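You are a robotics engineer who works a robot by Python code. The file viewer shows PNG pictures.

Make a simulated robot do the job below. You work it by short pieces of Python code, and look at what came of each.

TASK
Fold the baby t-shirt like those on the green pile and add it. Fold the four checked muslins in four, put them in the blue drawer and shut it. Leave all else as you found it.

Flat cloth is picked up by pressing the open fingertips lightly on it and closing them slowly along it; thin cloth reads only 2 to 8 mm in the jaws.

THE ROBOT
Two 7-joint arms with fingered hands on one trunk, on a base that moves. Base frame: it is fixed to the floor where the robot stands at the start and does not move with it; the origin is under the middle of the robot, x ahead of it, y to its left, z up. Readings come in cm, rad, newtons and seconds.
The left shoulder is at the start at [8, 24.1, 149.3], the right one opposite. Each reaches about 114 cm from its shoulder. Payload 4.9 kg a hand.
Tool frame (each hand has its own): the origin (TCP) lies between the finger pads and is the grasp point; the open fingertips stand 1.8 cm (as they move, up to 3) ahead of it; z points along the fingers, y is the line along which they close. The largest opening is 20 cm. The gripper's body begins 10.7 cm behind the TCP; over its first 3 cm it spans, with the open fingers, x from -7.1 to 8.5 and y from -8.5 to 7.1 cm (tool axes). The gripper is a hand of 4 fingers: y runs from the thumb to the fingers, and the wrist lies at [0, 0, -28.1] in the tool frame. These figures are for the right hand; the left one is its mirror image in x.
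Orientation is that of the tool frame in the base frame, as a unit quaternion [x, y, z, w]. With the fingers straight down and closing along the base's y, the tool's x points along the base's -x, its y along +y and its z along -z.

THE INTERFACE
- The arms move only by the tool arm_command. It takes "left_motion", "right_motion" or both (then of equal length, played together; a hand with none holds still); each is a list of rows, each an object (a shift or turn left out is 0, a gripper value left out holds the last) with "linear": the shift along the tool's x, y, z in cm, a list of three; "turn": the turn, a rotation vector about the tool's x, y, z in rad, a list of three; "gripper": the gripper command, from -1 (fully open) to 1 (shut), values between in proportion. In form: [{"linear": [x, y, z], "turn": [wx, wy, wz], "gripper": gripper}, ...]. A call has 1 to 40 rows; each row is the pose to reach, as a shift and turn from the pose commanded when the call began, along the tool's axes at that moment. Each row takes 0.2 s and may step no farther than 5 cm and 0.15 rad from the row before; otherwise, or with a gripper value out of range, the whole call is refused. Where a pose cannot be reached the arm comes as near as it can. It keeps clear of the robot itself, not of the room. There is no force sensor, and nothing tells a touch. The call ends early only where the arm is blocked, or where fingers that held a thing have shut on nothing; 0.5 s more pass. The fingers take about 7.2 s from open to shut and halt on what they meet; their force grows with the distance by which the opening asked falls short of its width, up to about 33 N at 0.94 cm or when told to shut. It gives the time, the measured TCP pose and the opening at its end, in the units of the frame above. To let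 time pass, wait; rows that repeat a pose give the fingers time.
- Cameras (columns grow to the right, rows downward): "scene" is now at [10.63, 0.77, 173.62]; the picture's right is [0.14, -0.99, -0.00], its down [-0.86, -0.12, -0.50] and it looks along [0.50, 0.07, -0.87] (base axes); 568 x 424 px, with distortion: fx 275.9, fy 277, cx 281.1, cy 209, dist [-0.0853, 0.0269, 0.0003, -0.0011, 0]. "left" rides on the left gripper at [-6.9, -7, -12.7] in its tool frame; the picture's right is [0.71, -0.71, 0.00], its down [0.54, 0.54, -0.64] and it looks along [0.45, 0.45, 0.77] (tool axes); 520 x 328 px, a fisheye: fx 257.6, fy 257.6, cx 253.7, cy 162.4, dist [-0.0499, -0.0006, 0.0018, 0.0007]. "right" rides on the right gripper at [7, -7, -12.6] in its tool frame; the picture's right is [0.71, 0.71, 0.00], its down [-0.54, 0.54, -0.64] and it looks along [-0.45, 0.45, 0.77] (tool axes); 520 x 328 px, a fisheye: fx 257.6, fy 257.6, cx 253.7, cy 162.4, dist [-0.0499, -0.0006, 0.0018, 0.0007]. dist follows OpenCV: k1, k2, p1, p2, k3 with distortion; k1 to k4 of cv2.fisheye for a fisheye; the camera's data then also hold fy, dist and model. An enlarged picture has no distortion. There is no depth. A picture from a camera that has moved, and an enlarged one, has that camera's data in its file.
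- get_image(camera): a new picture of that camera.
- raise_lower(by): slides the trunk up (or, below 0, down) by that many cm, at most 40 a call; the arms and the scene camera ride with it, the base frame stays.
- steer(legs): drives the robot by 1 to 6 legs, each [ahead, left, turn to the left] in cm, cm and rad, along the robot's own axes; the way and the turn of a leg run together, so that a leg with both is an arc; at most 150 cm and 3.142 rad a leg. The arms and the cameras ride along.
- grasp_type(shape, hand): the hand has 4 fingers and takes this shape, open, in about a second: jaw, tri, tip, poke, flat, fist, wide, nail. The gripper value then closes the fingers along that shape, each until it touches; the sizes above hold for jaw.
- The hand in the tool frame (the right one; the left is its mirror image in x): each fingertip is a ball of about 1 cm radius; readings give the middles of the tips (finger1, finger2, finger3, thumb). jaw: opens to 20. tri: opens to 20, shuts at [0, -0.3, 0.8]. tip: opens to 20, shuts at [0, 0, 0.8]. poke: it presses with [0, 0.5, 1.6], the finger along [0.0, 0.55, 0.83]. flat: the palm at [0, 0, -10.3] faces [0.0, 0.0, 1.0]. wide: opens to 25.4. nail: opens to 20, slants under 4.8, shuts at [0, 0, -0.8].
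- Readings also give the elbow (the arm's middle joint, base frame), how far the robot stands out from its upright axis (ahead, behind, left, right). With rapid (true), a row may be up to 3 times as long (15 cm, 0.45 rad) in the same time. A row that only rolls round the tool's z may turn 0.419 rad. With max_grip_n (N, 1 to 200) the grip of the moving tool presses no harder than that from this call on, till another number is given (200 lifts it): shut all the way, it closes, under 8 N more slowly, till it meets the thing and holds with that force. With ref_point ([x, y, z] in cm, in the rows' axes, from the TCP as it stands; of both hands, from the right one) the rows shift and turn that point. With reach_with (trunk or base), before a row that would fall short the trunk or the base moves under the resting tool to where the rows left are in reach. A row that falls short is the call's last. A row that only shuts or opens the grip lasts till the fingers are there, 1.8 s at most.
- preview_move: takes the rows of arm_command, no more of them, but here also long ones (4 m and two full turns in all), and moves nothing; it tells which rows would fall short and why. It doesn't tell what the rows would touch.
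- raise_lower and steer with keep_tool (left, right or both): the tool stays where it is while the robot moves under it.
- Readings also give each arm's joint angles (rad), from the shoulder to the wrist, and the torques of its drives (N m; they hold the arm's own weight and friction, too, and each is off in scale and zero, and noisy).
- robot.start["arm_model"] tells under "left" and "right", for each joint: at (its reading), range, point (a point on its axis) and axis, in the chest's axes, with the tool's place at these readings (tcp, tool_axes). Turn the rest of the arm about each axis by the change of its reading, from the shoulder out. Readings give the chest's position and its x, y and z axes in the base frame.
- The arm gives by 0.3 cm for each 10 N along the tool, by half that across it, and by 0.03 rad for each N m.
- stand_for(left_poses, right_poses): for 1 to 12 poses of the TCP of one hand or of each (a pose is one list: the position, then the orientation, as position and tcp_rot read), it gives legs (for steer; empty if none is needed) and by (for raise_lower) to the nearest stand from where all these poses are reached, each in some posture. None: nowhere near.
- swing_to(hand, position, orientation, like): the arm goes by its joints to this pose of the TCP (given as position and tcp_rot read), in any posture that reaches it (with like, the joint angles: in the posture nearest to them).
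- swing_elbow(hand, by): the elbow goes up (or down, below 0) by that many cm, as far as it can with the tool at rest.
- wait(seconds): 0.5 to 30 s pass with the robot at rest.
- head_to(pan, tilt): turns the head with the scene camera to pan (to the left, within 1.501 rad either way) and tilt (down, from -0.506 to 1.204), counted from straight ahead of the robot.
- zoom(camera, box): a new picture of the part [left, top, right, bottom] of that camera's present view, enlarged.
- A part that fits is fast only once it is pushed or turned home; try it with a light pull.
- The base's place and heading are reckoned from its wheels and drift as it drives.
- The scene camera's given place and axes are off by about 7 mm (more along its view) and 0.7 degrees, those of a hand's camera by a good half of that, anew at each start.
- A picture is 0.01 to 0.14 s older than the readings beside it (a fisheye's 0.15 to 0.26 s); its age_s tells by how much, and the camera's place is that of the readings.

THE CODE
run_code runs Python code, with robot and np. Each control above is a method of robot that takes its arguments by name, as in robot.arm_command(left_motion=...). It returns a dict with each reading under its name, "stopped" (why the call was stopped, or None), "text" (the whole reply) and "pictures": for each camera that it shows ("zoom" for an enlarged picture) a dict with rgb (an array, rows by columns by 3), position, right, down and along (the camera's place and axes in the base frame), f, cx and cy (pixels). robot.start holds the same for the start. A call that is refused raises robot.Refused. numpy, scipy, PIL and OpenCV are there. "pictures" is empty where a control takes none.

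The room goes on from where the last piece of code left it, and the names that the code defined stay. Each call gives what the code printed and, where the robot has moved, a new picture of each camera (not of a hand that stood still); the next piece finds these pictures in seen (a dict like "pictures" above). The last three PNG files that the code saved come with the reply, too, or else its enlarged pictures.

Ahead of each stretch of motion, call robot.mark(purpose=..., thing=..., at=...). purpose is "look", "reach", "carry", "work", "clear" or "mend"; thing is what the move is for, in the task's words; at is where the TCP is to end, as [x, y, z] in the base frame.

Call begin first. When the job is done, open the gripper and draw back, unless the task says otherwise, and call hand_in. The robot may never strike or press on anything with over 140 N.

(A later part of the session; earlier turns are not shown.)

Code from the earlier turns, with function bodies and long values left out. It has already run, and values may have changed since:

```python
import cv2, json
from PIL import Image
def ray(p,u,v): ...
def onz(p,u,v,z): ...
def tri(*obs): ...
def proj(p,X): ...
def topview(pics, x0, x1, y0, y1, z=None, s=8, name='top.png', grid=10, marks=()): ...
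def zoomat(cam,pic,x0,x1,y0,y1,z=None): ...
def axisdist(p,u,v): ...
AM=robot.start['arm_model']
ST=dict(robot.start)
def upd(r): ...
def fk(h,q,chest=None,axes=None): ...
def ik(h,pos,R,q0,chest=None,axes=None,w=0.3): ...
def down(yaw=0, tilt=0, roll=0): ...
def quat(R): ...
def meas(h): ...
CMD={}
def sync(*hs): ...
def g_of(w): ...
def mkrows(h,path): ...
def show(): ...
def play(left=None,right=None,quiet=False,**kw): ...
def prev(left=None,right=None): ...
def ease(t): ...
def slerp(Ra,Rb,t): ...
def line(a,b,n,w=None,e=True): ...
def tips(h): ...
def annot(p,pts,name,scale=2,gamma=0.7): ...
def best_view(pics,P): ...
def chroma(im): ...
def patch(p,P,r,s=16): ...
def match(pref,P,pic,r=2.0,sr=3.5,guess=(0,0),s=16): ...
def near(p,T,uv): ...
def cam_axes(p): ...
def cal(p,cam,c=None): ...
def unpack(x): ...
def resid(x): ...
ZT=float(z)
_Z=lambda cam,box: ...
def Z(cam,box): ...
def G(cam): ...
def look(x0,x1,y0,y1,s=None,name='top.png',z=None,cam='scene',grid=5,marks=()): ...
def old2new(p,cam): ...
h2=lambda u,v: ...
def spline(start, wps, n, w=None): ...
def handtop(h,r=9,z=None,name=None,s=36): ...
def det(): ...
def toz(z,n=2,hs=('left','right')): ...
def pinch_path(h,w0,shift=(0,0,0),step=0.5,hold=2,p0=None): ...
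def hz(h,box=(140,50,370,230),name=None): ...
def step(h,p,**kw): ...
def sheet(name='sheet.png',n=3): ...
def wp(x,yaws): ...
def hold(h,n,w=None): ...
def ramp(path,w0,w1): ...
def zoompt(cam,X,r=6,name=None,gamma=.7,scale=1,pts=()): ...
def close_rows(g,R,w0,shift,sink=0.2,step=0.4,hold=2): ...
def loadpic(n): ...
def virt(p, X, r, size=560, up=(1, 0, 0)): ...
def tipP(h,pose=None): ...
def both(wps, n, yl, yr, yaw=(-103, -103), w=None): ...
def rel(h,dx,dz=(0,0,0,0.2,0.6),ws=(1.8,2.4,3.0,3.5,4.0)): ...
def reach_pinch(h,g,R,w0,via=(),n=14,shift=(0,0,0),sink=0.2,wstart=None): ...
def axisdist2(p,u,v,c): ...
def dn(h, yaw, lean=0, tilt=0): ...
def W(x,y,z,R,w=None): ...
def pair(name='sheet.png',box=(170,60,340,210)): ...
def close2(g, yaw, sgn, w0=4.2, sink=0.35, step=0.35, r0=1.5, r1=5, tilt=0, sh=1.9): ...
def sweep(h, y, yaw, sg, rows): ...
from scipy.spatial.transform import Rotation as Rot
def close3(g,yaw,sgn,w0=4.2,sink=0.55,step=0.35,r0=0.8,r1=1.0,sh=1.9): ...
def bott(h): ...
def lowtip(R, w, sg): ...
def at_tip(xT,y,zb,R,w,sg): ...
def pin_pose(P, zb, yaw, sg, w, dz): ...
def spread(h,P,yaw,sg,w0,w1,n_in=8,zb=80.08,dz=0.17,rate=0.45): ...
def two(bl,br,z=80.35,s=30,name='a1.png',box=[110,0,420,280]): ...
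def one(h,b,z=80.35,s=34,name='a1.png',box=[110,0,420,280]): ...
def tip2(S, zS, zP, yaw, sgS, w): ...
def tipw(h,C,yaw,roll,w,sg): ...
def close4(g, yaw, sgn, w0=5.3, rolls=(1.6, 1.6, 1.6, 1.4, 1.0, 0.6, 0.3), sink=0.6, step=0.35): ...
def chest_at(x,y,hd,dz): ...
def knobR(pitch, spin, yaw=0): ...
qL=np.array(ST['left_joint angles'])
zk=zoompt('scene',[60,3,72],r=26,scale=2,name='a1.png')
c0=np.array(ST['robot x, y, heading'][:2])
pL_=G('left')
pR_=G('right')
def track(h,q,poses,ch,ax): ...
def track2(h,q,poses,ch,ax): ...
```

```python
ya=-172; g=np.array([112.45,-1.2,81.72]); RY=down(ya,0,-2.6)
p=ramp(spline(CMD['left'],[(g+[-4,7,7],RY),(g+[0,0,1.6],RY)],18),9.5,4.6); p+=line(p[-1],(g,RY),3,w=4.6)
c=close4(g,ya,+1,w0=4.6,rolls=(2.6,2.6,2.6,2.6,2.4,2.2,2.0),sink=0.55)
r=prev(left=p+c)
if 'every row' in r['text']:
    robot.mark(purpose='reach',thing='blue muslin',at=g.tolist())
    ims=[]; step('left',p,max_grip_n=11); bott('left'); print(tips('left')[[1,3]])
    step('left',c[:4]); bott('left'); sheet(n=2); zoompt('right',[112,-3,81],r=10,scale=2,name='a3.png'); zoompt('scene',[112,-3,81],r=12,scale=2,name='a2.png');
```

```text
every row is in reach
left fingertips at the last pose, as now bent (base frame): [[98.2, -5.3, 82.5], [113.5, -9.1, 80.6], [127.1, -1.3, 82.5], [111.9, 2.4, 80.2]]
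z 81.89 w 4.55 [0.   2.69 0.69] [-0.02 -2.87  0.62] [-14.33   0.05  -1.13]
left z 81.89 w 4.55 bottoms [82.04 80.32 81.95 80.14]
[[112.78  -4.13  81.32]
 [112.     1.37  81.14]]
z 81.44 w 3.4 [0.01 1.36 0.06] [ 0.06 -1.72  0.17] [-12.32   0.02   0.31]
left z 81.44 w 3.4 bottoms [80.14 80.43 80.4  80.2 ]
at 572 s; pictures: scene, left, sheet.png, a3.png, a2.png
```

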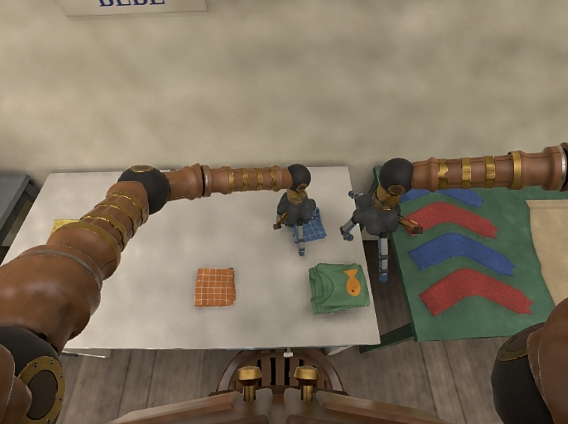

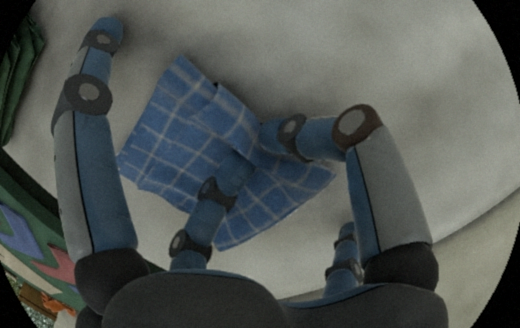

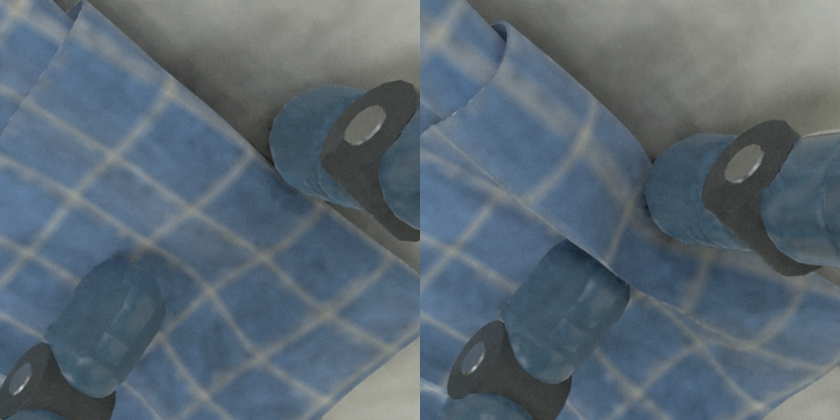

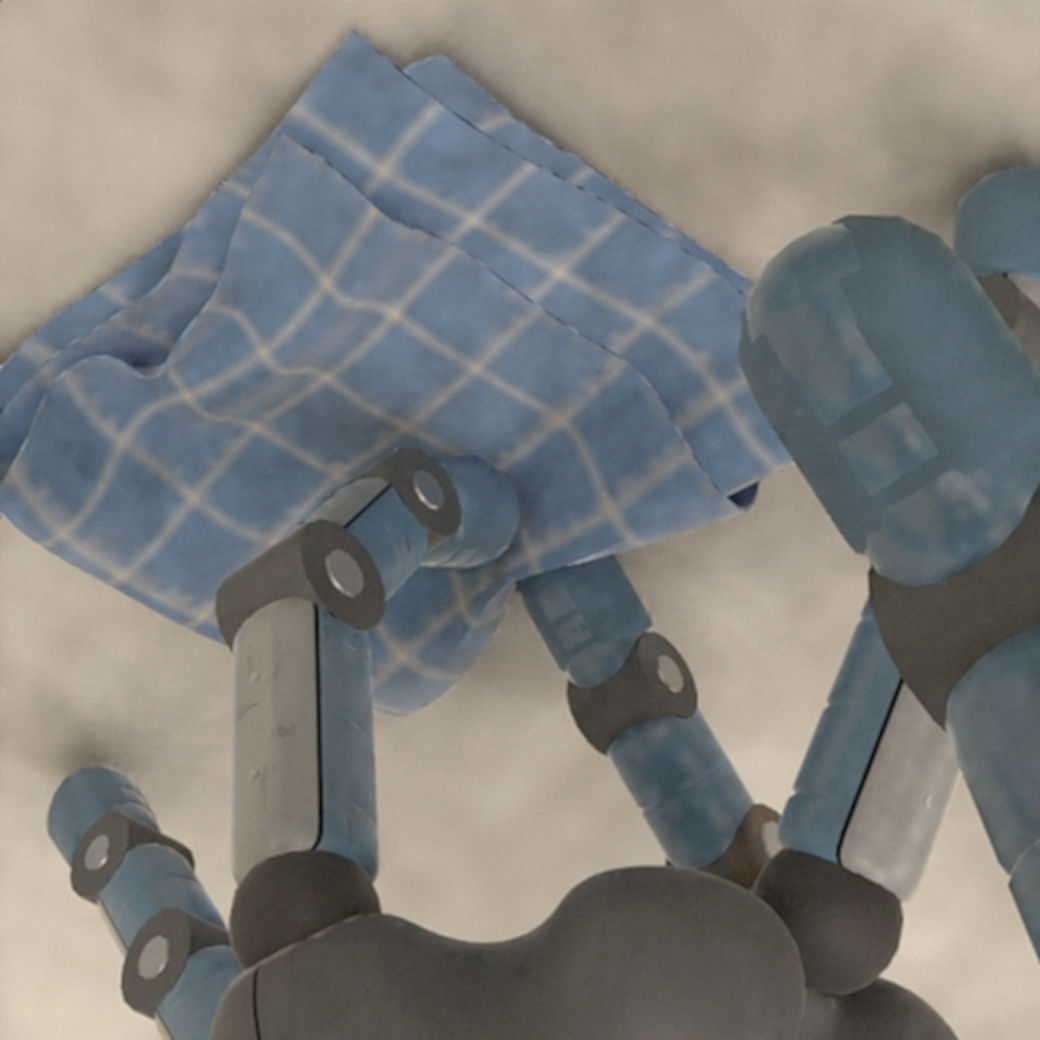

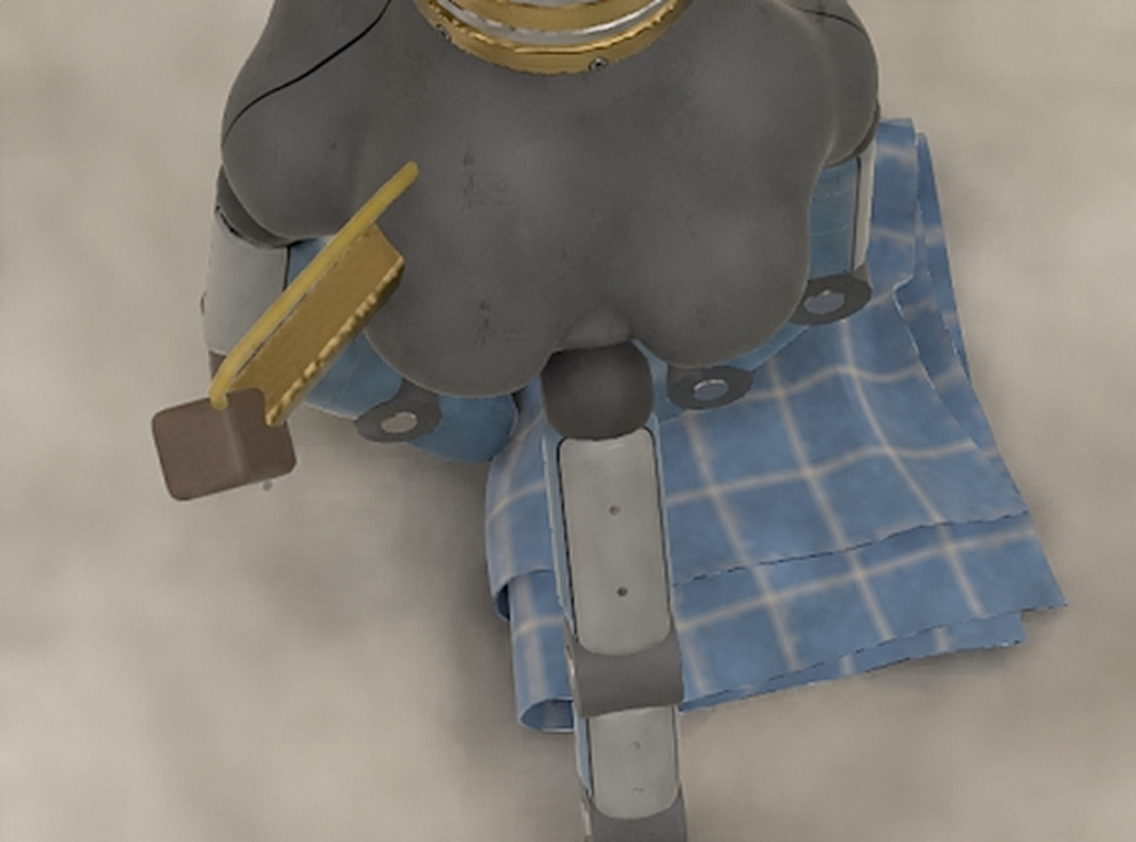

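```python
import inspect
robot.mark(purpose="reach",thing="blue checked muslin",at=[112.7,-3.3,81.2])
ims=[]
step('left',c[4:],max_grip_n=11); sheet(n=1); det()
```

```text
z 81.47 w 2.29 [0.04 0.89 0.2 ] [-0.06 -1.36  0.26] [-11.58   0.02   0.64]
  left cmd z 81.17 meas z 81.47 w 2.29 tips [0.04 0.89 0.2 ] [-0.06 -1.36  0.26] tq [-1.28 27.77 10.2   4.79 -0.04  0.81  0.03]
  right cmd z 98.00 meas z 97.99 w 6.96 tips [-0.09  4.5   0.8 ] [ 0.03 -4.38  0.83] tq [-0.36 23.25 13.5   3.72  0.09  0.14  0.22]
at 574 s; pictures: scene, left, sheet.png
```

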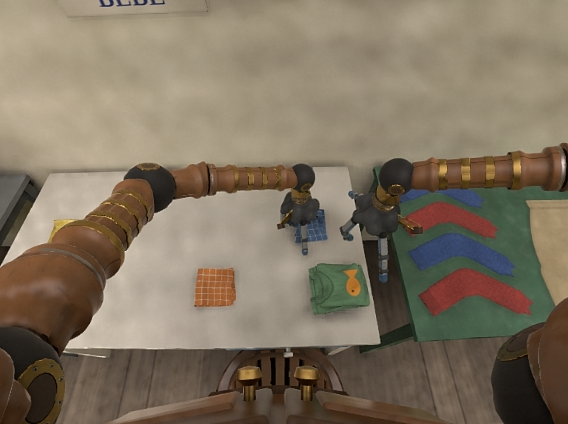

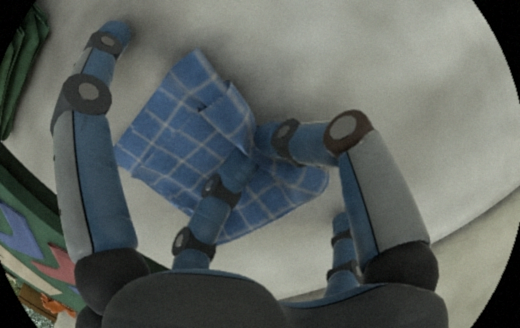

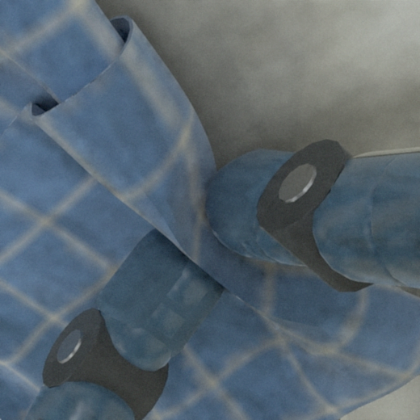

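```python
robot.mark(purpose="carry",thing="blue checked muslin",at=[111,-3,89])
p0,R0=CMD['left']
ims=[]
up=[(p0+[0,-0.1,0.8],R0,0.0),(p0+[0,-0.4,2.0],R0,0.0),(p0+[0,-0.9,3.6],R0,0.0),(p0+[0,-1.6,5.4],R0,0.0),(p0+[0,-2.4,7.0],R0,0.0)]
step('left',up); det()
zoompt('scene',(112,-5,84),14,name='a2.png') if False else None
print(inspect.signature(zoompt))
sheet(n=1)
```

```text
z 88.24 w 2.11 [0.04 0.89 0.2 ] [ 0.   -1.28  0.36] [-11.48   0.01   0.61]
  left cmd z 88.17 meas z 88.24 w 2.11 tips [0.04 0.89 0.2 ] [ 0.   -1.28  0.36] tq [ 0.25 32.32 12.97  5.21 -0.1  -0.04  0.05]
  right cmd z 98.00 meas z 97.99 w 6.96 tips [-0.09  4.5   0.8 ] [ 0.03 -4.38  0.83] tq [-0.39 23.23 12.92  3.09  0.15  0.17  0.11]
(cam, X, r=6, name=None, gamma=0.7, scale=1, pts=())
at 576 s; pictures: scene, left, sheet.png
```

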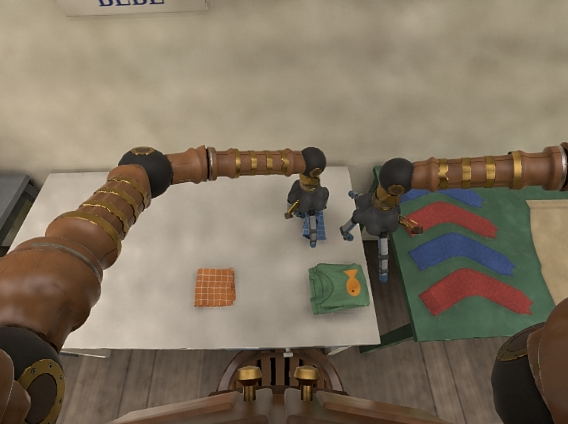

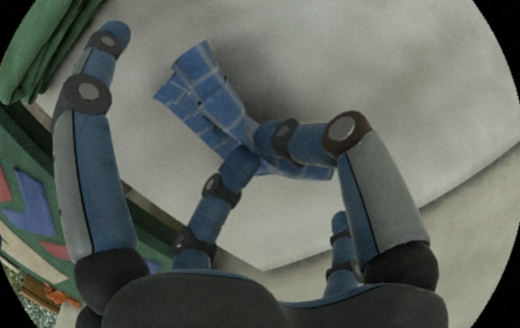

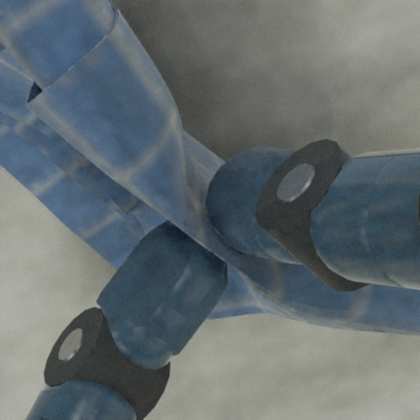

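```python
show(); print([k for k in ST.keys()])
```

```text
left pos [112.68  -5.76  88.24] err [-0.06 -0.08  0.07] w 2.11 q [ 0.21  1.13 -1.78  1.41  1.15 -1.27 -0.13] elb [98.0, 32.5, 128.9]
right pos [ 99.93 -22.3   97.99] err [-0.07 -0.3  -0.01] w 6.96 q [ 1.01  1.54 -2.15  2.19  1.18 -1.13 -0.47] elb [85.1, -56.1, 145.4]
['stopped', 'text', 'clock', 'left_position', 'left_tcp_rot', 'left_width', 'left_shape', 'left_fingertips', 'left_joint angles', 'left_joint torques', 'left_elbow', 'right_position', 'right_tcp_rot', 'right_width', 'right_shape', 'right_fingertips', 'right_joint angles', 'right_joint torques', 'right_elbow', 'trunk travel left (down, up)', 'robot x, y, heading', 'stands out', 'chest position', 'chest axes', 'head pan, tilt', 'pictures', 'arm_model', "left joints allow a turn about the tool's z of", "right joints allow a turn about the tool's z of", 'stopped in row 7 (right hand)', 'stopped in row 6 (right hand)', 'stopped in row 5 (right hand)', 'left hand out of reach, approached as far as the arm can', 'stopped in row 2 (left hand)', 'stopped in row 7 (left hand)']
at 576 s; pictures: none, as the robot has not moved
```

```python
print(np.array(AM['right']['range']).round(2).tolist())
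qn=np.array(ST['right_joint angles'])
ch,ax=chest_at(24,40,-20,-12)
Rk=knobR(25,45,1.4)
qd,e=ik('right',np.array([52,1,77.]),Rk,np.array([0.32,-0.6,0.2,1.8,-1.7,0.9,0.7]),ch,ax,w=0.05)
print(qd.round(2),e)
for t in np.linspace(0,1,11):
    q=qn*(1-t)+qd*t; p,R,J=fk('right',q,ch,ax)
    print(round(t,1),p.round(1),'z-axis',R[:,2].round(2),'elb',J[3].round(0),'wr',J[5].round(0))
```

```text
[[-1.87, 1.87], [-1.15, 2.16], [-2.57, 2.57], [0.03, 2.57], [-2.86, 2.86], [-2.01, 2.01], [-3.0, 3.0]]
[ 0.36 -0.74  0.21  2.08 -1.82  0.9   0.87] 7.154594320731483e-05
0.0 [61.5 -1.5 86.7] z-axis [ 0.01 -0.   -1.  ] elb [ 36. -28. 134.] wr [ 61.  -1. 115.]
0.1 [79.  13.3 94.7] z-axis [ 0.48  0.28 -0.83] elb [ 39. -26. 125.] wr [ 66.   5. 118.]
0.2 [ 90.   22.4 110.2] z-axis [ 0.78  0.47 -0.42] elb [ 40. -21. 116.] wr [ 68.   9. 122.]
0.3 [ 94.5  22.7 126.3] z-axis [0.89 0.46 0.05] elb [ 41. -15. 109.] wr [ 70.  10. 125.]
0.4 [ 94.   16.2 137. ] z-axis [0.86 0.29 0.42] elb [ 39.  -8. 102.] wr [ 70.   8. 125.]
0.5 [ 90.7   7.4 139.9] z-axis [0.78 0.09 0.62] elb [36. -0. 97.] wr [ 69.   5. 123.]
0.6 [ 86.6   0.2 135.7] z-axis [ 0.73 -0.05  0.68] elb [32.  7. 94.] wr [ 66.   2. 117.]
0.7 [ 82.6  -3.6 126. ] z-axis [ 0.78 -0.11  0.62] elb [26. 15. 92.] wr [ 61.  -1. 109.]
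0.8 [ 77.7  -4.2 111.7] z-axis [ 0.9  -0.1   0.42] elb [19. 22. 93.] wr [ 52.  -1. 100.]
0.9 [68.7 -2.4 94.2] z-axis [ 1.   -0.06  0.05] elb [11. 27. 96.] wr [41. -1. 93.]
1.0 [52.  1. 77.] z-axis [ 0.91  0.02 -0.42] elb [  2.  32. 101.] wr [27.  0. 89.]
at 576 s; pictures: none, as the robot has not moved
```

```python
show()
qn=np.array(ST['right_joint angles'])
for spin,q7 in ((45,-2.27),(135,-0.7),(-135,0.87),(-45,-2.9)):
  for q7b in (q7,):
    Rk=knobR(25,spin,1.4)
    qd,e=ik('right',np.array([56,1,76.]),Rk,np.array([0.36,-0.74,0.21,2.08,1.32,-0.9,q7b]),ch,ax,w=0.05)
    print('spin',spin,qd.round(2),round(e,3),'cam at',(Rk@np.array([7,-7,-12.6])).round(1))
    for t in np.linspace(0,1,6):
        q=qn*(1-t)+qd*t; p,R,J=fk('right',q,ch,ax)
        print('   ',round(t,1),p.round(1),'z-axis',R[:,2].round(2),'elb',J[3].round(0),'wr',J[5].round(0))
```

```text
left pos [112.68  -5.76  88.24] err [-0.06 -0.08  0.07] w 2.11 q [ 0.21  1.13 -1.78  1.41  1.15 -1.27 -0.13] elb [98.0, 32.5, 128.9]
right pos [ 99.93 -22.3   97.99] err [-0.07 -0.3  -0.01] w 6.96 q [ 1.01  1.54 -2.15  2.19  1.18 -1.13 -0.47] elb [85.1, -56.1, 145.4]
spin 45 [ 0.36 -0.67  0.15  2.05  1.25 -0.86 -2.23] 0.0 cam at [-15.6  -0.4  -3.6]
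    0.0 [61.5 -1.5 86.7] z-axis [ 0.01 -0.   -1.  ] elb [ 36. -28. 134.] wr [ 61.  -1. 115.]
    0.2 [77.3 24.  99.6] z-axis [ 0.32  0.53 -0.78] elb [ 41. -21. 117.] wr [ 68.   9. 122.]
    0.4 [ 85.6  30.1 116.2] z-axis [ 0.54  0.78 -0.32] elb [ 40.  -9. 103.] wr [ 70.   8. 125.]
    0.6 [ 88.9  20.1 117.9] z-axis [0.77 0.64 0.03] elb [33.  6. 94.] wr [ 67.   2. 117.]
    0.8 [81.7  7.6 99.9] z-axis [ 0.95  0.31 -0.02] elb [20. 20. 93.] wr [ 55.  -1. 101.]
    1.0 [56.  1. 76.] z-axis [ 0.91  0.02 -0.42] elb [  4.  30. 100.] wr [31.  0. 88.]
spin 135 [ 0.36 -0.67  0.15  2.05  1.25 -0.86 -0.66] 0.0 cam at [-11.7   9.6   5.3]
    0.0 [61.5 -1.5 86.7] z-axis [ 0.01 -0.   -1.  ] elb [ 36. -28. 134.] wr [ 61.  -1. 115.]
    0.2 [77.3 24.  99.6] z-axis [ 0.32  0.53 -0.78] elb [ 41. -21. 117.] wr [ 68.   9. 122.]
    0.4 [ 85.6  30.1 116.2] z-axis [ 0.54  0.78 -0.32] elb [ 40.  -9. 103.] wr [ 70.   8. 125.]
    0.6 [ 88.9  20.1 117.9] z-axis [0.77 0.64 0.03] elb [33.  6. 94.] wr [ 67.   2. 117.]
    0.8 [81.7  7.6 99.9] z-axis [ 0.95  0.31 -0.02] elb [20. 20. 93.] wr [ 55.  -1. 101.]
    1.0 [56.  1. 76.] z-axis [ 0.91  0.02 -0.42] elb [  4.  30. 100.] wr [31.  0. 88.]
spin -135 [ 0.36 -0.67  0.15  2.05  1.25 -0.86  0.92] 0.0 cam at [-7.2 -0.2 14.3]
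    0.0 [61.5 -1.5 86.7] z-axis [ 0.01 -0.   -1.  ] elb [ 36. -28. 134.] wr [ 61.  -1. 115.]
    0.2 [77.3 24.  99.6] z-axis [ 0.32  0.53 -0.78] elb [ 41. -21. 117.] wr [ 68.   9. 122.]
    0.4 [ 85.6  30.1 116.2] z-axis [ 0.54  0.78 -0.32] elb [ 40.  -9. 103.] wr [ 70.   8. 125.]
    0.6 [ 88.9  20.1 117.9] z-axis [0.77 0.64 0.03] elb [33.  6. 94.] wr [ 67.   2. 117.]
    0.8 [81.7  7.6 99.9] z-axis [ 0.95  0.31 -0.02] elb [20. 20. 93.] wr [ 55.  -1. 101.]
    1.0 [56.  1. 76.] z-axis [ 0.91  0.02 -0.42] elb [  4.  30. 100.] wr [31.  0. 88.]
spin -45 [-0.67 -0.89  0.38  2.05  0.93 -0.1  -2.99] 0.0 cam at [-11.2 -10.2   5.3]
    0.0 [61.5 -1.5 86.7] z-axis [ 0.01 -0.   -1.  ] elb [ 36. -28. 134.] wr [ 61.  -1. 115.]
    0.2 [ 78.   37.7 104.4] z-axis [ 0.33  0.69 -0.64] elb [ 47. -16. 115.] wr [ 69.  18. 122.]
    0.4 [ 81.8  50.6 125.1] z-axis [0.44 0.9  0.02] elb [ 46.   1. 101.] wr [ 69.  25. 125.]
    0.6 [ 85.6  43.9 120.4] z-axis [0.71 0.65 0.27] elb [31. 15. 93.] wr [ 66.  26. 113.]
    0.8 [77.4 29.4 93.3] z-axis [ 0.94  0.35 -0.05] elb [10. 15. 94.] wr [51. 20. 95.]
    1.0 [56.  1. 76.] z-axis [ 0.91  0.02 -0.42] elb [ -7.   3. 106.] wr [31.  0. 88.]
at 576 s; pictures: none, as the robot has not moved
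```

```python
lo,hi=np.array(AM['right']['range']).T
rng=np.random.default_rng(0)
def sols(h,P,R,ch,ax,n=60):
    lo,hi=np.array(AM[h]['range']).T
    out=[]
    for i in range(n):
        q0=lo+(hi-lo)*rng.random(7)
        q,e=ik(h,np.array(P,float),R,q0,ch,ax,w=0.02)
        if e<0.05:
            J=fk(h,q,ch,ax)[2]; S,E,W=J[1],J[3],J[5]; a=(W-S)/np.linalg.norm(W-S); v=E-S-a*((E-S)@a)
            e1=ax[0]-a*(ax[0]@a); e1/=np.linalg.norm(e1); e2=np.cross(a,e1)
            out.append((np.degrees(np.arctan2(v@e2,v@e1))%360,q,E))
    return sorted(out,key=lambda t:t[0])
import time; t0=time.time()
for pitch,yw in ((25,1.4),(25,25)):
  for x in (68.6,52,36):
    s=sols('right',(x,1,70),knobR(pitch,135,yw),ch,ax,50)
    print(pitch,yw,x,[int(a) for a,q,E in s])
J=fk('right',qn,ch,ax)[2]; S,E,W=J[1],J[3],J[5]; a=(W-S)/np.linalg.norm(W-S); v=E-S-a*((E-S)@a); e1=ax[0]-a*(ax[0]@a); e1/=np.linalg.norm(e1); e2=np.cross(a,e1); print('now',np.degrees(np.arctan2(v@e2,v@e1))%360, S,E,W, time.time()-t0)
```

```text
25 1.4 68.6 [126, 136, 149, 159, 159, 176, 183, 195, 196, 208, 218, 221, 230, 236, 238, 265]
25 1.4 52 [77, 113, 146, 146, 148, 149, 150, 153, 154, 159, 159, 163, 181, 190, 196, 200, 200, 220, 223, 224, 231, 242, 255]
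25 1.4 36 [70, 70, 152, 152, 152, 152, 180, 191, 207, 215, 224, 229, 236, 241, 241, 245, 247, 255, 283]
25 25 68.6 [102, 102, 102, 102, 102, 102, 104, 107, 112, 113, 115, 117, 118, 126, 126, 140, 143, 144, 145, 160, 181, 182, 189, 190, 200, 206, 212, 214, 220, 236, 245, 293, 320, 320, 320, 320, 320, 320]
25 25 52 [114, 122, 129, 151, 171, 191, 193, 203, 206, 207, 221, 229, 242, 246, 253, 257, 269]
25 25 36 [146, 146, 146, 158, 177, 207, 212, 224, 230, 230, 238, 240, 243, 252, 254, 256, 256, 256]
now 79.24707587329442 [ 23.41  14.77 137.27] [ 36.02 -28.2  133.91] [ 61.24  -1.36 114.81] 21.072314977645874
at 576 s; pictures: none, as the robot has not moved
```

```python
def toNow(P,R,st=(24,40,-20,-12)):
    bx,by,bh=ST['robot x, y, heading']; A=Rot.from_euler('z',bh-np.radians(st[2])).as_matrix()
    p=A@(np.array(P,float)-[st[0],st[1],0])+[bx,by,-st[3]]; return p,A@R
for spin in (45,-45,135):
  for yw in (1.4,15):
    Rk=knobR(25,spin,yw)
    wp=[toNow((54,1,92),knobR(65,spin*0.6,-4)),toNow((54,1,77),Rk),toNow((68.6,1,70),Rk),toNow((52,0.6,70),Rk),toNow((36,0.2,70),Rk)]
    print('spin',spin,'yaw',yw); r=prev(right=[(p,R,7) for p,R in wp])
```

```text
spin 45 yaw 1.4
right hand would fall short: row 1, 2, 3, 4, 5 (row 1: joint 4 at its end (1 is at the shoulder); short by 1.9 cm and 0.105 rad; another posture of the arm reaches the last pose; with reach_with the robot looks for a place from which the rows are in reach)
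right fingertips at the last pose, as now bent (base frame): [[66.1, -21.7, 73.2], [75.9, -25.5, 84.5], [82.1, -37.4, 91.7], [75.8, -32.3, 78.8]]
spin 45 yaw 15
right hand would fall short: row 1, 2, 3, 4, 5 (row 1: joint 4 at its end (1 is at the shoulder); short by 1.9 cm and 0.105 rad; another posture of the arm reaches the last pose; with reach_with the robot looks for a place from which the rows are in reach)
right fingertips at the last pose, as now bent (base frame): [[64.6, -24.1, 73.2], [75.0, -25.4, 84.5], [83.8, -35.6, 91.7], [76.5, -32.1, 78.8]]
spin -45 yaw 1.4
right hand would fall short: row 1, 2, 3, 4, 5 (row 1: joint 4 at its end (1 is at the shoulder); short by 2.2 cm and 0.14 rad; another posture of the arm reaches the last pose; with reach_with the robot looks for a place from which the rows are in reach)
right fingertips at the last pose, as now bent (base frame): [[73.8, -40.9, 73.2], [73.5, -26.5, 78.7], [74.5, -18.5, 91.6], [78.3, -31.4, 84.4]]
spin -45 yaw 15
right hand would fall short: row 1, 2, 3, 4, 5 (row 1: joint 4 at its end (1 is at the shoulder); short by 2.2 cm and 0.14 rad; another posture of the arm reaches the last pose; with reach_with the robot looks for a place from which the rows are in reach)
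right fingertips at the last pose, as now bent (base frame): [[76.6, -40.9, 73.2], [72.9, -27.0, 78.7], [72.0, -19.0, 91.6], [78.7, -30.6, 84.4]]
spin 135 yaw 1.4
right hand would fall short: row 1, 2, 3, 4, 5 (row 1: joint 4 at its end (1 is at the shoulder); short by 1.8 cm and 0.227 rad; another posture of the arm reaches the last pose; with reach_with the robot looks for a place from which the rows are in reach)
right fingertips at the last pose, as now bent (base frame): [[74.2, -18.5, 91.9], [78.3, -31.4, 84.5], [74.1, -40.6, 73.2], [73.5, -26.6, 78.8]]
spin 135 yaw 15
right hand would fall short: row 1, 2, 3, 4, 5 (row 1: joint 4 at its end (1 is at the shoulder); short by 1.8 cm and 0.227 rad; another posture of the arm reaches the last pose; with reach_with the robot looks for a place from which the rows are in reach)
right fingertips at the last pose, as now bent (base frame): [[71.7, -19.0, 91.9], [78.7, -30.6, 84.5], [76.8, -40.6, 73.2], [72.9, -27.0, 78.8]]
at 576 s; pictures: scene
```

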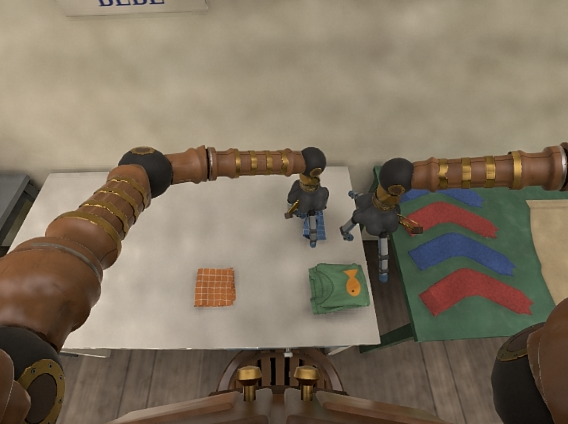

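```python
for spin in (45,-45):
  for yw in (1.4,20):
    Rk=knobR(25,spin,yw)
    wp=[toNow((55,0,80),knobR(85,spin*0.3,-8)),toNow((53,0,73),knobR(60,spin*0.7,0)),toNow((58,1,72),Rk),toNow((68.6,1,70),Rk),toNow((52,0.6,70),Rk),toNow((36,0.2,70),Rk)]
    print('spin',spin,'yaw',yw); r=robot.preview_move(right_motion=mkrows('right',[(p,R,7) for p,R in wp])); print(r['text'].split('\n')[0][:400])
```

```text
spin 45 yaw 1.4
right hand would fall short: row 3, 4, 5, 6 (row 3: joint 1, 3 at its end (1 is at the shoulder); short by 5.1 cm and 0.663 rad; another posture of the arm reaches the last pose; with reach_with the robot looks for a place from which the rows are in reach)
spin 45 yaw 20
right hand would fall short: row 3, 4, 5, 6 (row 3: joint 1, 3 at its end (1 is at the shoulder); short by 5.1 cm and 0.663 rad; another posture of the arm reaches the last pose; with reach_with the robot looks for a place from which the rows are in reach)
spin -45 yaw 1.4
right hand would fall short: row 3, 4, 5, 6 (row 3: joint 1, 3 at its end (1 is at the shoulder); short by 5.1 cm and 0.681 rad; another posture of the arm reaches the last pose; with reach_with the robot looks for a place from which the rows are in reach)
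spin -45 yaw 20
right hand would fall short: row 3, 4, 5, 6 (row 3: joint 1, 3 at its end (1 is at the shoulder); short by 5.1 cm and 0.82 rad; another posture of the arm reaches the last pose; with reach_with the robot looks for a place from which the rows are in reach)
at 576 s; pictures: scene
```

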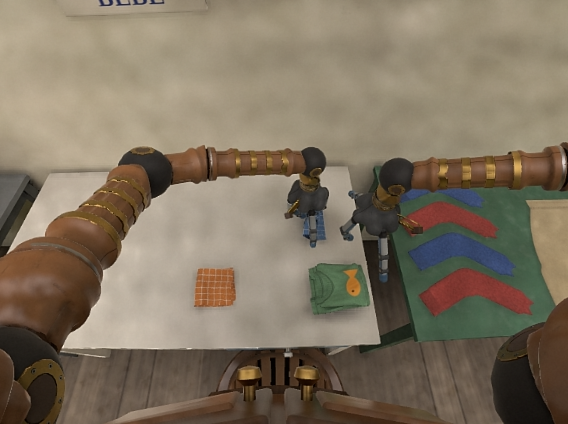

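```python
ch0,ax0=chest_at(24,40,-20,0)
def segd(p,a,b):
    t=np.clip((p-a)@(b-a)/max((b-a)@(b-a),1e-9),0,1); return np.linalg.norm(p-a-t*(b-a))
def swingeval(qa,qb,ch,ax):
    P=np.array([fk('right',qa*(1-t)+qb*t,ch,ax)[0] for t in np.linspace(0,1,13)])
    return max(segd(p,P[0],P[-1]) for p in P), np.linalg.norm(np.diff(P,axis=0),axis=1).sum(), P
res=[]
for Sx,Sz,Sp in ((62,98,90),(70,102,60),(78,106,45),(84,110,30),(74,100,45)):
    qa,ea=ik('right',np.array([Sx,-1.5,Sz],float),knobR(Sp,0 if Sp==90 else 20,-10),qn,ch0,ax0,w=0.3)
    for Tx,Ty,Tz,Tp in ((60,1,100,15),(68,1,100,25),(76,1,100,25),(76,1,108,10),(84,1,104,20),(68,1,100,45),(76,10,100,35)):
        best=None
        for sp,q7 in ((45,-2.2),(135,-0.7)):
          for q1 in (-0.3,0.4,1.0):
            qb,eb=ik('right',np.array([Tx,Ty,Tz],float),knobR(Tp,sp,1.4),np.array([q1,-0.2,-0.3,2.0,1.3,-0.9,q7]),ch0,ax0,w=0.3)
            if eb<0.2:
                d,L,P=swingeval(qa,qb,ch0,ax0)
                if best is None or d<best[0]: best=(d,L,sp,qb)
          break
        if best: print((Sx,Sz,Sp),round(ea,2),(Tx,Ty,Tz,Tp),'dev %.0f len %.0f'%best[:2],best[3].round(2))
```

```text
(62, 98, 90) 0.0 (60, 1, 100, 15) dev 42 len 101 [ 0.86 -0.67 -0.1   2.23  1.23 -1.18 -2.25]
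(62, 98, 90) 0.0 (68, 1, 100, 25) dev 36 len 91 [ 0.9  -0.55 -0.36  2.26  0.8  -1.14 -1.93]
(62, 98, 90) 0.0 (76, 1, 100, 25) dev 30 len 82 [ 0.93 -0.41 -0.56  2.15  0.67 -1.04 -1.78]
(62, 98, 90) 0.0 (76, 1, 108, 10) dev 30 len 86 [ 0.9  -0.44 -0.5   2.2   0.96 -0.95 -1.93]
(62, 98, 90) 0.0 (84, 1, 104, 20) dev 24 len 75 [ 0.92 -0.24 -0.73  2.06  0.62 -0.9  -1.59]
(62, 98, 90) 0.0 (68, 1, 100, 45) dev 31 len 80 [ 0.9  -0.41 -0.54  2.35  0.34 -1.44 -1.56]
(62, 98, 90) 0.0 (76, 10, 100, 35) dev 23 len 73 [ 1.05 -0.58 -0.81  2.25  0.29 -1.14 -1.67]
(70, 102, 60) 0.01 (60, 1, 100, 15) dev 31 len 76 [ 0.86 -0.67 -0.1   2.23  1.23 -1.18 -2.25]
(70, 102, 60) 0.01 (68, 1, 100, 25) dev 30 len 69 [ 0.9  -0.55 -0.36  2.26  0.8  -1.14 -1.93]
(70, 102, 60) 0.01 (76, 1, 100, 25) dev 26 len 61 [ 0.93 -0.41 -0.56  2.15  0.67 -1.04 -1.78]
(70, 102, 60) 0.01 (76, 1, 108, 10) dev 24 len 63 [ 0.9  -0.44 -0.5   2.2   0.96 -0.95 -1.93]
(70, 102, 60) 0.01 (84, 1, 104, 20) dev 20 len 54 [ 0.92 -0.24 -0.73  2.06  0.62 -0.9  -1.59]
(70, 102, 60) 0.01 (68, 1, 100, 45) dev 27 len 61 [ 0.9  -0.41 -0.54  2.35  0.34 -1.44 -1.56]
(70, 102, 60) 0.01 (76, 10, 100, 35) dev 22 len 54 [ 1.05 -0.58 -0.81  2.25  0.29 -1.14 -1.67]
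(78, 106, 45) 0.01 (60, 1, 100, 15) dev 22 len 64 [ 0.86 -0.67 -0.1   2.23  1.23 -1.18 -2.25]
(78, 106, 45) 0.01 (68, 1, 100, 25) dev 21 len 57 [ 0.9  -0.55 -0.36  2.26  0.8  -1.14 -1.93]
(78, 106, 45) 0.01 (76, 1, 100, 25) dev 20 len 48 [ 0.93 -0.41 -0.56  2.15  0.67 -1.04 -1.78]
(78, 106, 45) 0.01 (76, 1, 108, 10) dev 22 len 50 [ 0.9  -0.44 -0.5   2.2   0.96 -0.95 -1.93]
(78, 106, 45) 0.01 (84, 1, 104, 20) dev 18 len 41 [ 0.92 -0.24 -0.73  2.06  0.62 -0.9  -1.59]
(78, 106, 45) 0.01 (68, 1, 100, 45) dev 19 len 51 [ 0.9  -0.41 -0.54  2.35  0.34 -1.44 -1.56]
(78, 106, 45) 0.01 (76, 10, 100, 35) dev 19 len 43 [ 1.05 -0.58 -0.81  2.25  0.29 -1.14 -1.67]
(84, 110, 30) 0.01 (60, 1, 100, 15) dev 13 len 53 [ 0.86 -0.67 -0.1   2.23  1.23 -1.18 -2.25]
(84, 110, 30) 0.01 (68, 1, 100, 25) dev 13 len 47 [ 0.9  -0.55 -0.36  2.26  0.8  -1.14 -1.93]
(84, 110, 30) 0.01 (76, 1, 100, 25) dev 12 len 38 [ 0.93 -0.41 -0.56  2.15  0.67 -1.04 -1.78]
(84, 110, 30) 0.01 (76, 1, 108, 10) dev 15 len 38 [ 0.9  -0.44 -0.5   2.2   0.96 -0.95 -1.93]
(84, 110, 30) 0.01 (84, 1, 104, 20) dev 13 len 31 [ 0.92 -0.24 -0.73  2.06  0.62 -0.9  -1.59]
(84, 110, 30) 0.01 (68, 1, 100, 45) dev 12 len 44 [ 0.9  -0.41 -0.54  2.35  0.34 -1.44 -1.56]
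(84, 110, 30) 0.01 (76, 10, 100, 35) dev 11 len 35 [ 1.05 -0.58 -0.81  2.25  0.29 -1.14 -1.67]
(74, 100, 45) 0.01 (60, 1, 100, 15) dev 26 len 66 [ 0.86 -0.67 -0.1   2.23  1.23 -1.18 -2.25]
(74, 100, 45) 0.01 (68, 1, 100, 25) dev 26 len 60 [ 0.9  -0.55 -0.36  2.26  0.8  -1.14 -1.93]
(74, 100, 45) 0.01 (76, 1, 100, 25) dev 23 len 51 [ 0.93 -0.41 -0.56  2.15  0.67 -1.04 -1.78]
(74, 100, 45) 0.01 (76, 1, 108, 10) dev 21 len 53 [ 0.9  -0.44 -0.5   2.2   0.96 -0.95 -1.93]
(74, 100, 45) 0.01 (84, 1, 104, 20) dev 16 len 44 [ 0.92 -0.24 -0.73  2.06  0.62 -0.9  -1.59]
(74, 100, 45) 0.01 (68, 1, 100, 45) dev 24 len 54 [ 0.9  -0.41 -0.54  2.35  0.34 -1.44 -1.56]
(74, 100, 45) 0.01 (76, 10, 100, 35) dev 21 len 48 [ 1.05 -0.58 -0.81  2.25  0.29 -1.14 -1.67]
at 576 s; pictures: none, as the robot has not moved
```

```python
pL,RL=CMD['left']
Lp=spline(CMD['left'],[((112,-6,97),down(-168)),((106,8,107),down(-125)),((95,29,112),down(-70))],24,0.0)
PS,RS=toNow((84,-1.5,110),knobR(30,25,-8),(24,40,-20,0)); print(PS)
Rp=hold('right',7,7)+line(CMD['right'],(PS,RS),17,7)
r=robot.preview_move(left_motion=mkrows('left',Lp),right_motion=mkrows('right',Rp)); print(r['text'][:700])
```

```text
[120.83 -13.97 110.  ]
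every row is in reach
left fingertips at the last pose, as now bent (base frame): [[98.9, 18.2, 111.4], [95.8, 29.3, 111.8], [91.0, 39.9, 111.3], [93.8, 28.6, 111.6]]
right fingertips at the last pose, as now bent (base frame): [[111.8, -9.7, 99.2], [121.5, -9.7, 111.3], [127.5, -18.8, 121.9], [121.4, -18.0, 108.0]]
at 576 s; pictures: scene
```

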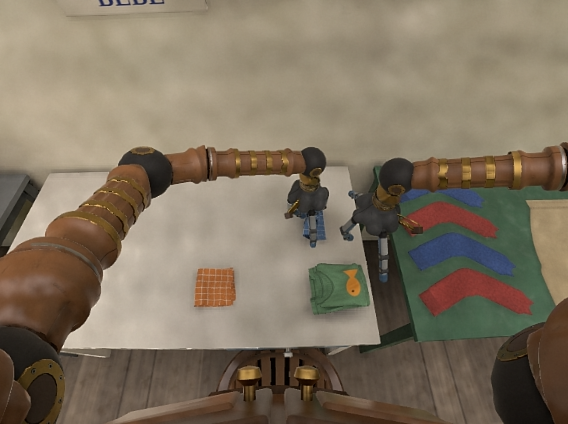

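```python
Rp=hold('right',9,7)+line(CMD['right'],(PS,RS),15,7)
print([round(np.linalg.norm(a[0]-b[0])) for a,b in zip(Lp,Rp)])
robot.mark(purpose="carry",thing="blue checked muslin",at=[95,29,112])
r=play(left=Lp,right=Rp)
```

```text
[22, 22, 21, 21, 20, 20, 20, 21, 23, 25, 27, 29, 30, 32, 34, 36, 38, 40, 42, 44, 46, 48, 49, 50]
left pos [ 95.03  29.06 112.04] err [0.03 0.06 0.04] w 1.63 q [ 1.2   1.26 -1.69  2.44  1.28 -1.74  1.57] elb [77.0, 66.1, 134.8]
right pos [120.77 -14.03 110.06] err [-0.06 -0.06  0.06] w 6.96 q [ 1.22  1.07 -1.98  2.23  0.01 -1.    0.04] elb [75.4, -54.9, 126.2]
at 582 s; pictures: scene, right, left
```

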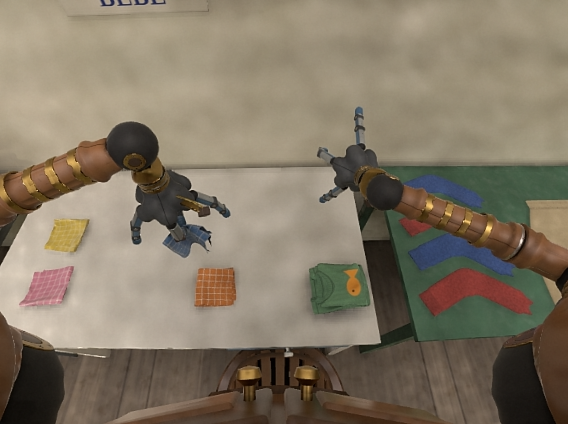

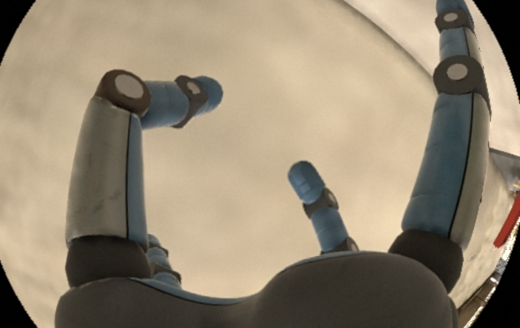

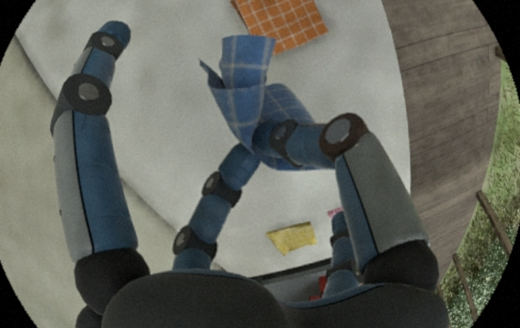

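```python
a=Z('scene',(140,190,240,275)); b=Z('left',(175,15,345,190))
Image.fromarray(np.hstack([cv2.resize((255*(x['rgb']/255.)**.7).astype(np.uint8),(600,560)) for x in (a,b)])).save('sheet.png'); det()
```

```text
left cmd z 112.00 meas z 112.04 w 1.63 tips [-0.16  0.78  0.35] [-0.1  -1.37  0.51] tq [-0.45 22.93 11.55  4.29  0.01 -0.19  0.08]
  right cmd z 110.00 meas z 110.06 w 6.96 tips [-0.09  4.5   0.8 ] [ 0.03 -4.38  0.83] tq [-0.27 17.74 13.96  7.78 -1.43  0.94  0.1 ]
at 583 s; pictures: sheet.png
```

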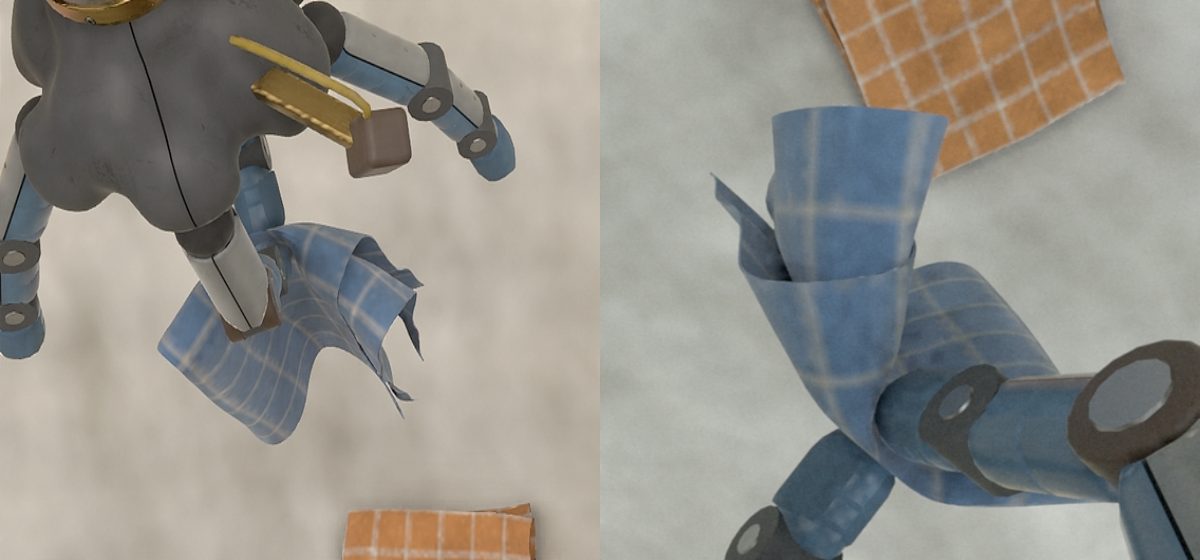

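```python
def leg_to(x,y,hd):
    bx,by,bh=ST['robot x, y, heading']; th=np.radians(hd)-bh
    d=Rot.from_euler('z',-bh).as_matrix()[:2,:2]@np.array([x-bx,y-by])
    V=np.eye(2) if abs(th)<1e-4 else np.array([[np.sin(th),-(1-np.cos(th))],[1-np.cos(th),np.sin(th)]])/th
    a=np.linalg.solve(V,d); return [float(a[0]),float(a[1]),float(th)]
lg=leg_to(24,40,-20); print(lg)
robot.mark(purpose="carry",thing="blue checked muslin",at=[75,48,112])
r=upd(robot.steer(legs=[lg])); print(r['stopped'],ST['robot x, y, heading'],ST['chest position']); sync(); show()
```

```text
[-32.04326284951513, 31.18201570698267, -0.3560658503988659]
None [24.13, 40.29, -0.345] [24.96, 40.27, 149.01]
left pos [ 75.27  48.51 112.05] err [0. 0. 0.] w 1.63 q [ 1.2   1.26 -1.69  2.44  1.28 -1.74  1.57] elb [71.2, 89.5, 134.8]
right pos [ 84.48  -0.84 110.08] err [0. 0. 0.] w 6.96 q [ 1.22  1.07 -1.98  2.22  0.01 -1.    0.04] elb [27.8, -23.5, 126.2]
at 586 s; pictures: scene, right, left
```

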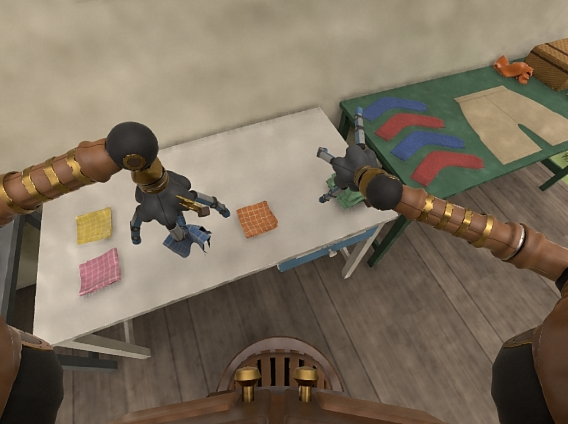

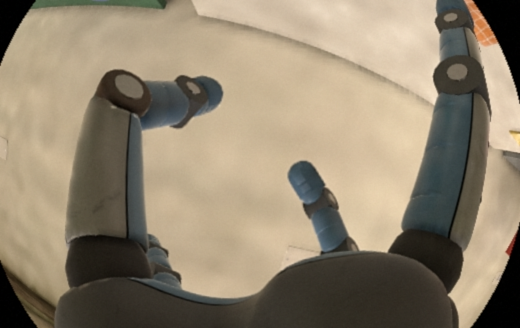

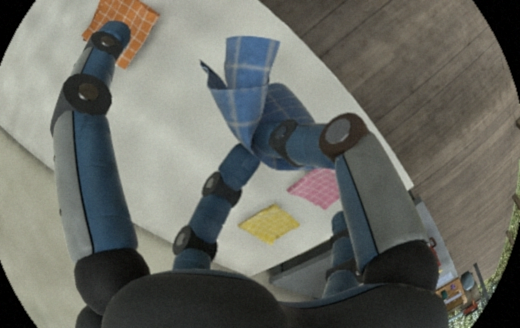

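```python
zk0=zoompt('scene',(69,1,71),r=30,name='a1.png',scale=1,pts=[np.array([68.6,1,70.])])
print(zk0['rgb'].shape)
zk1=zoompt('scene',(69,1,71),r=12,name='a2.png',scale=1)
look(55,105,-35,45,z=ZT,name='top.png')
```

```text
(421, 568, 3)
scale 13
at 588 s; pictures: a1.png, a2.png, top.png
```

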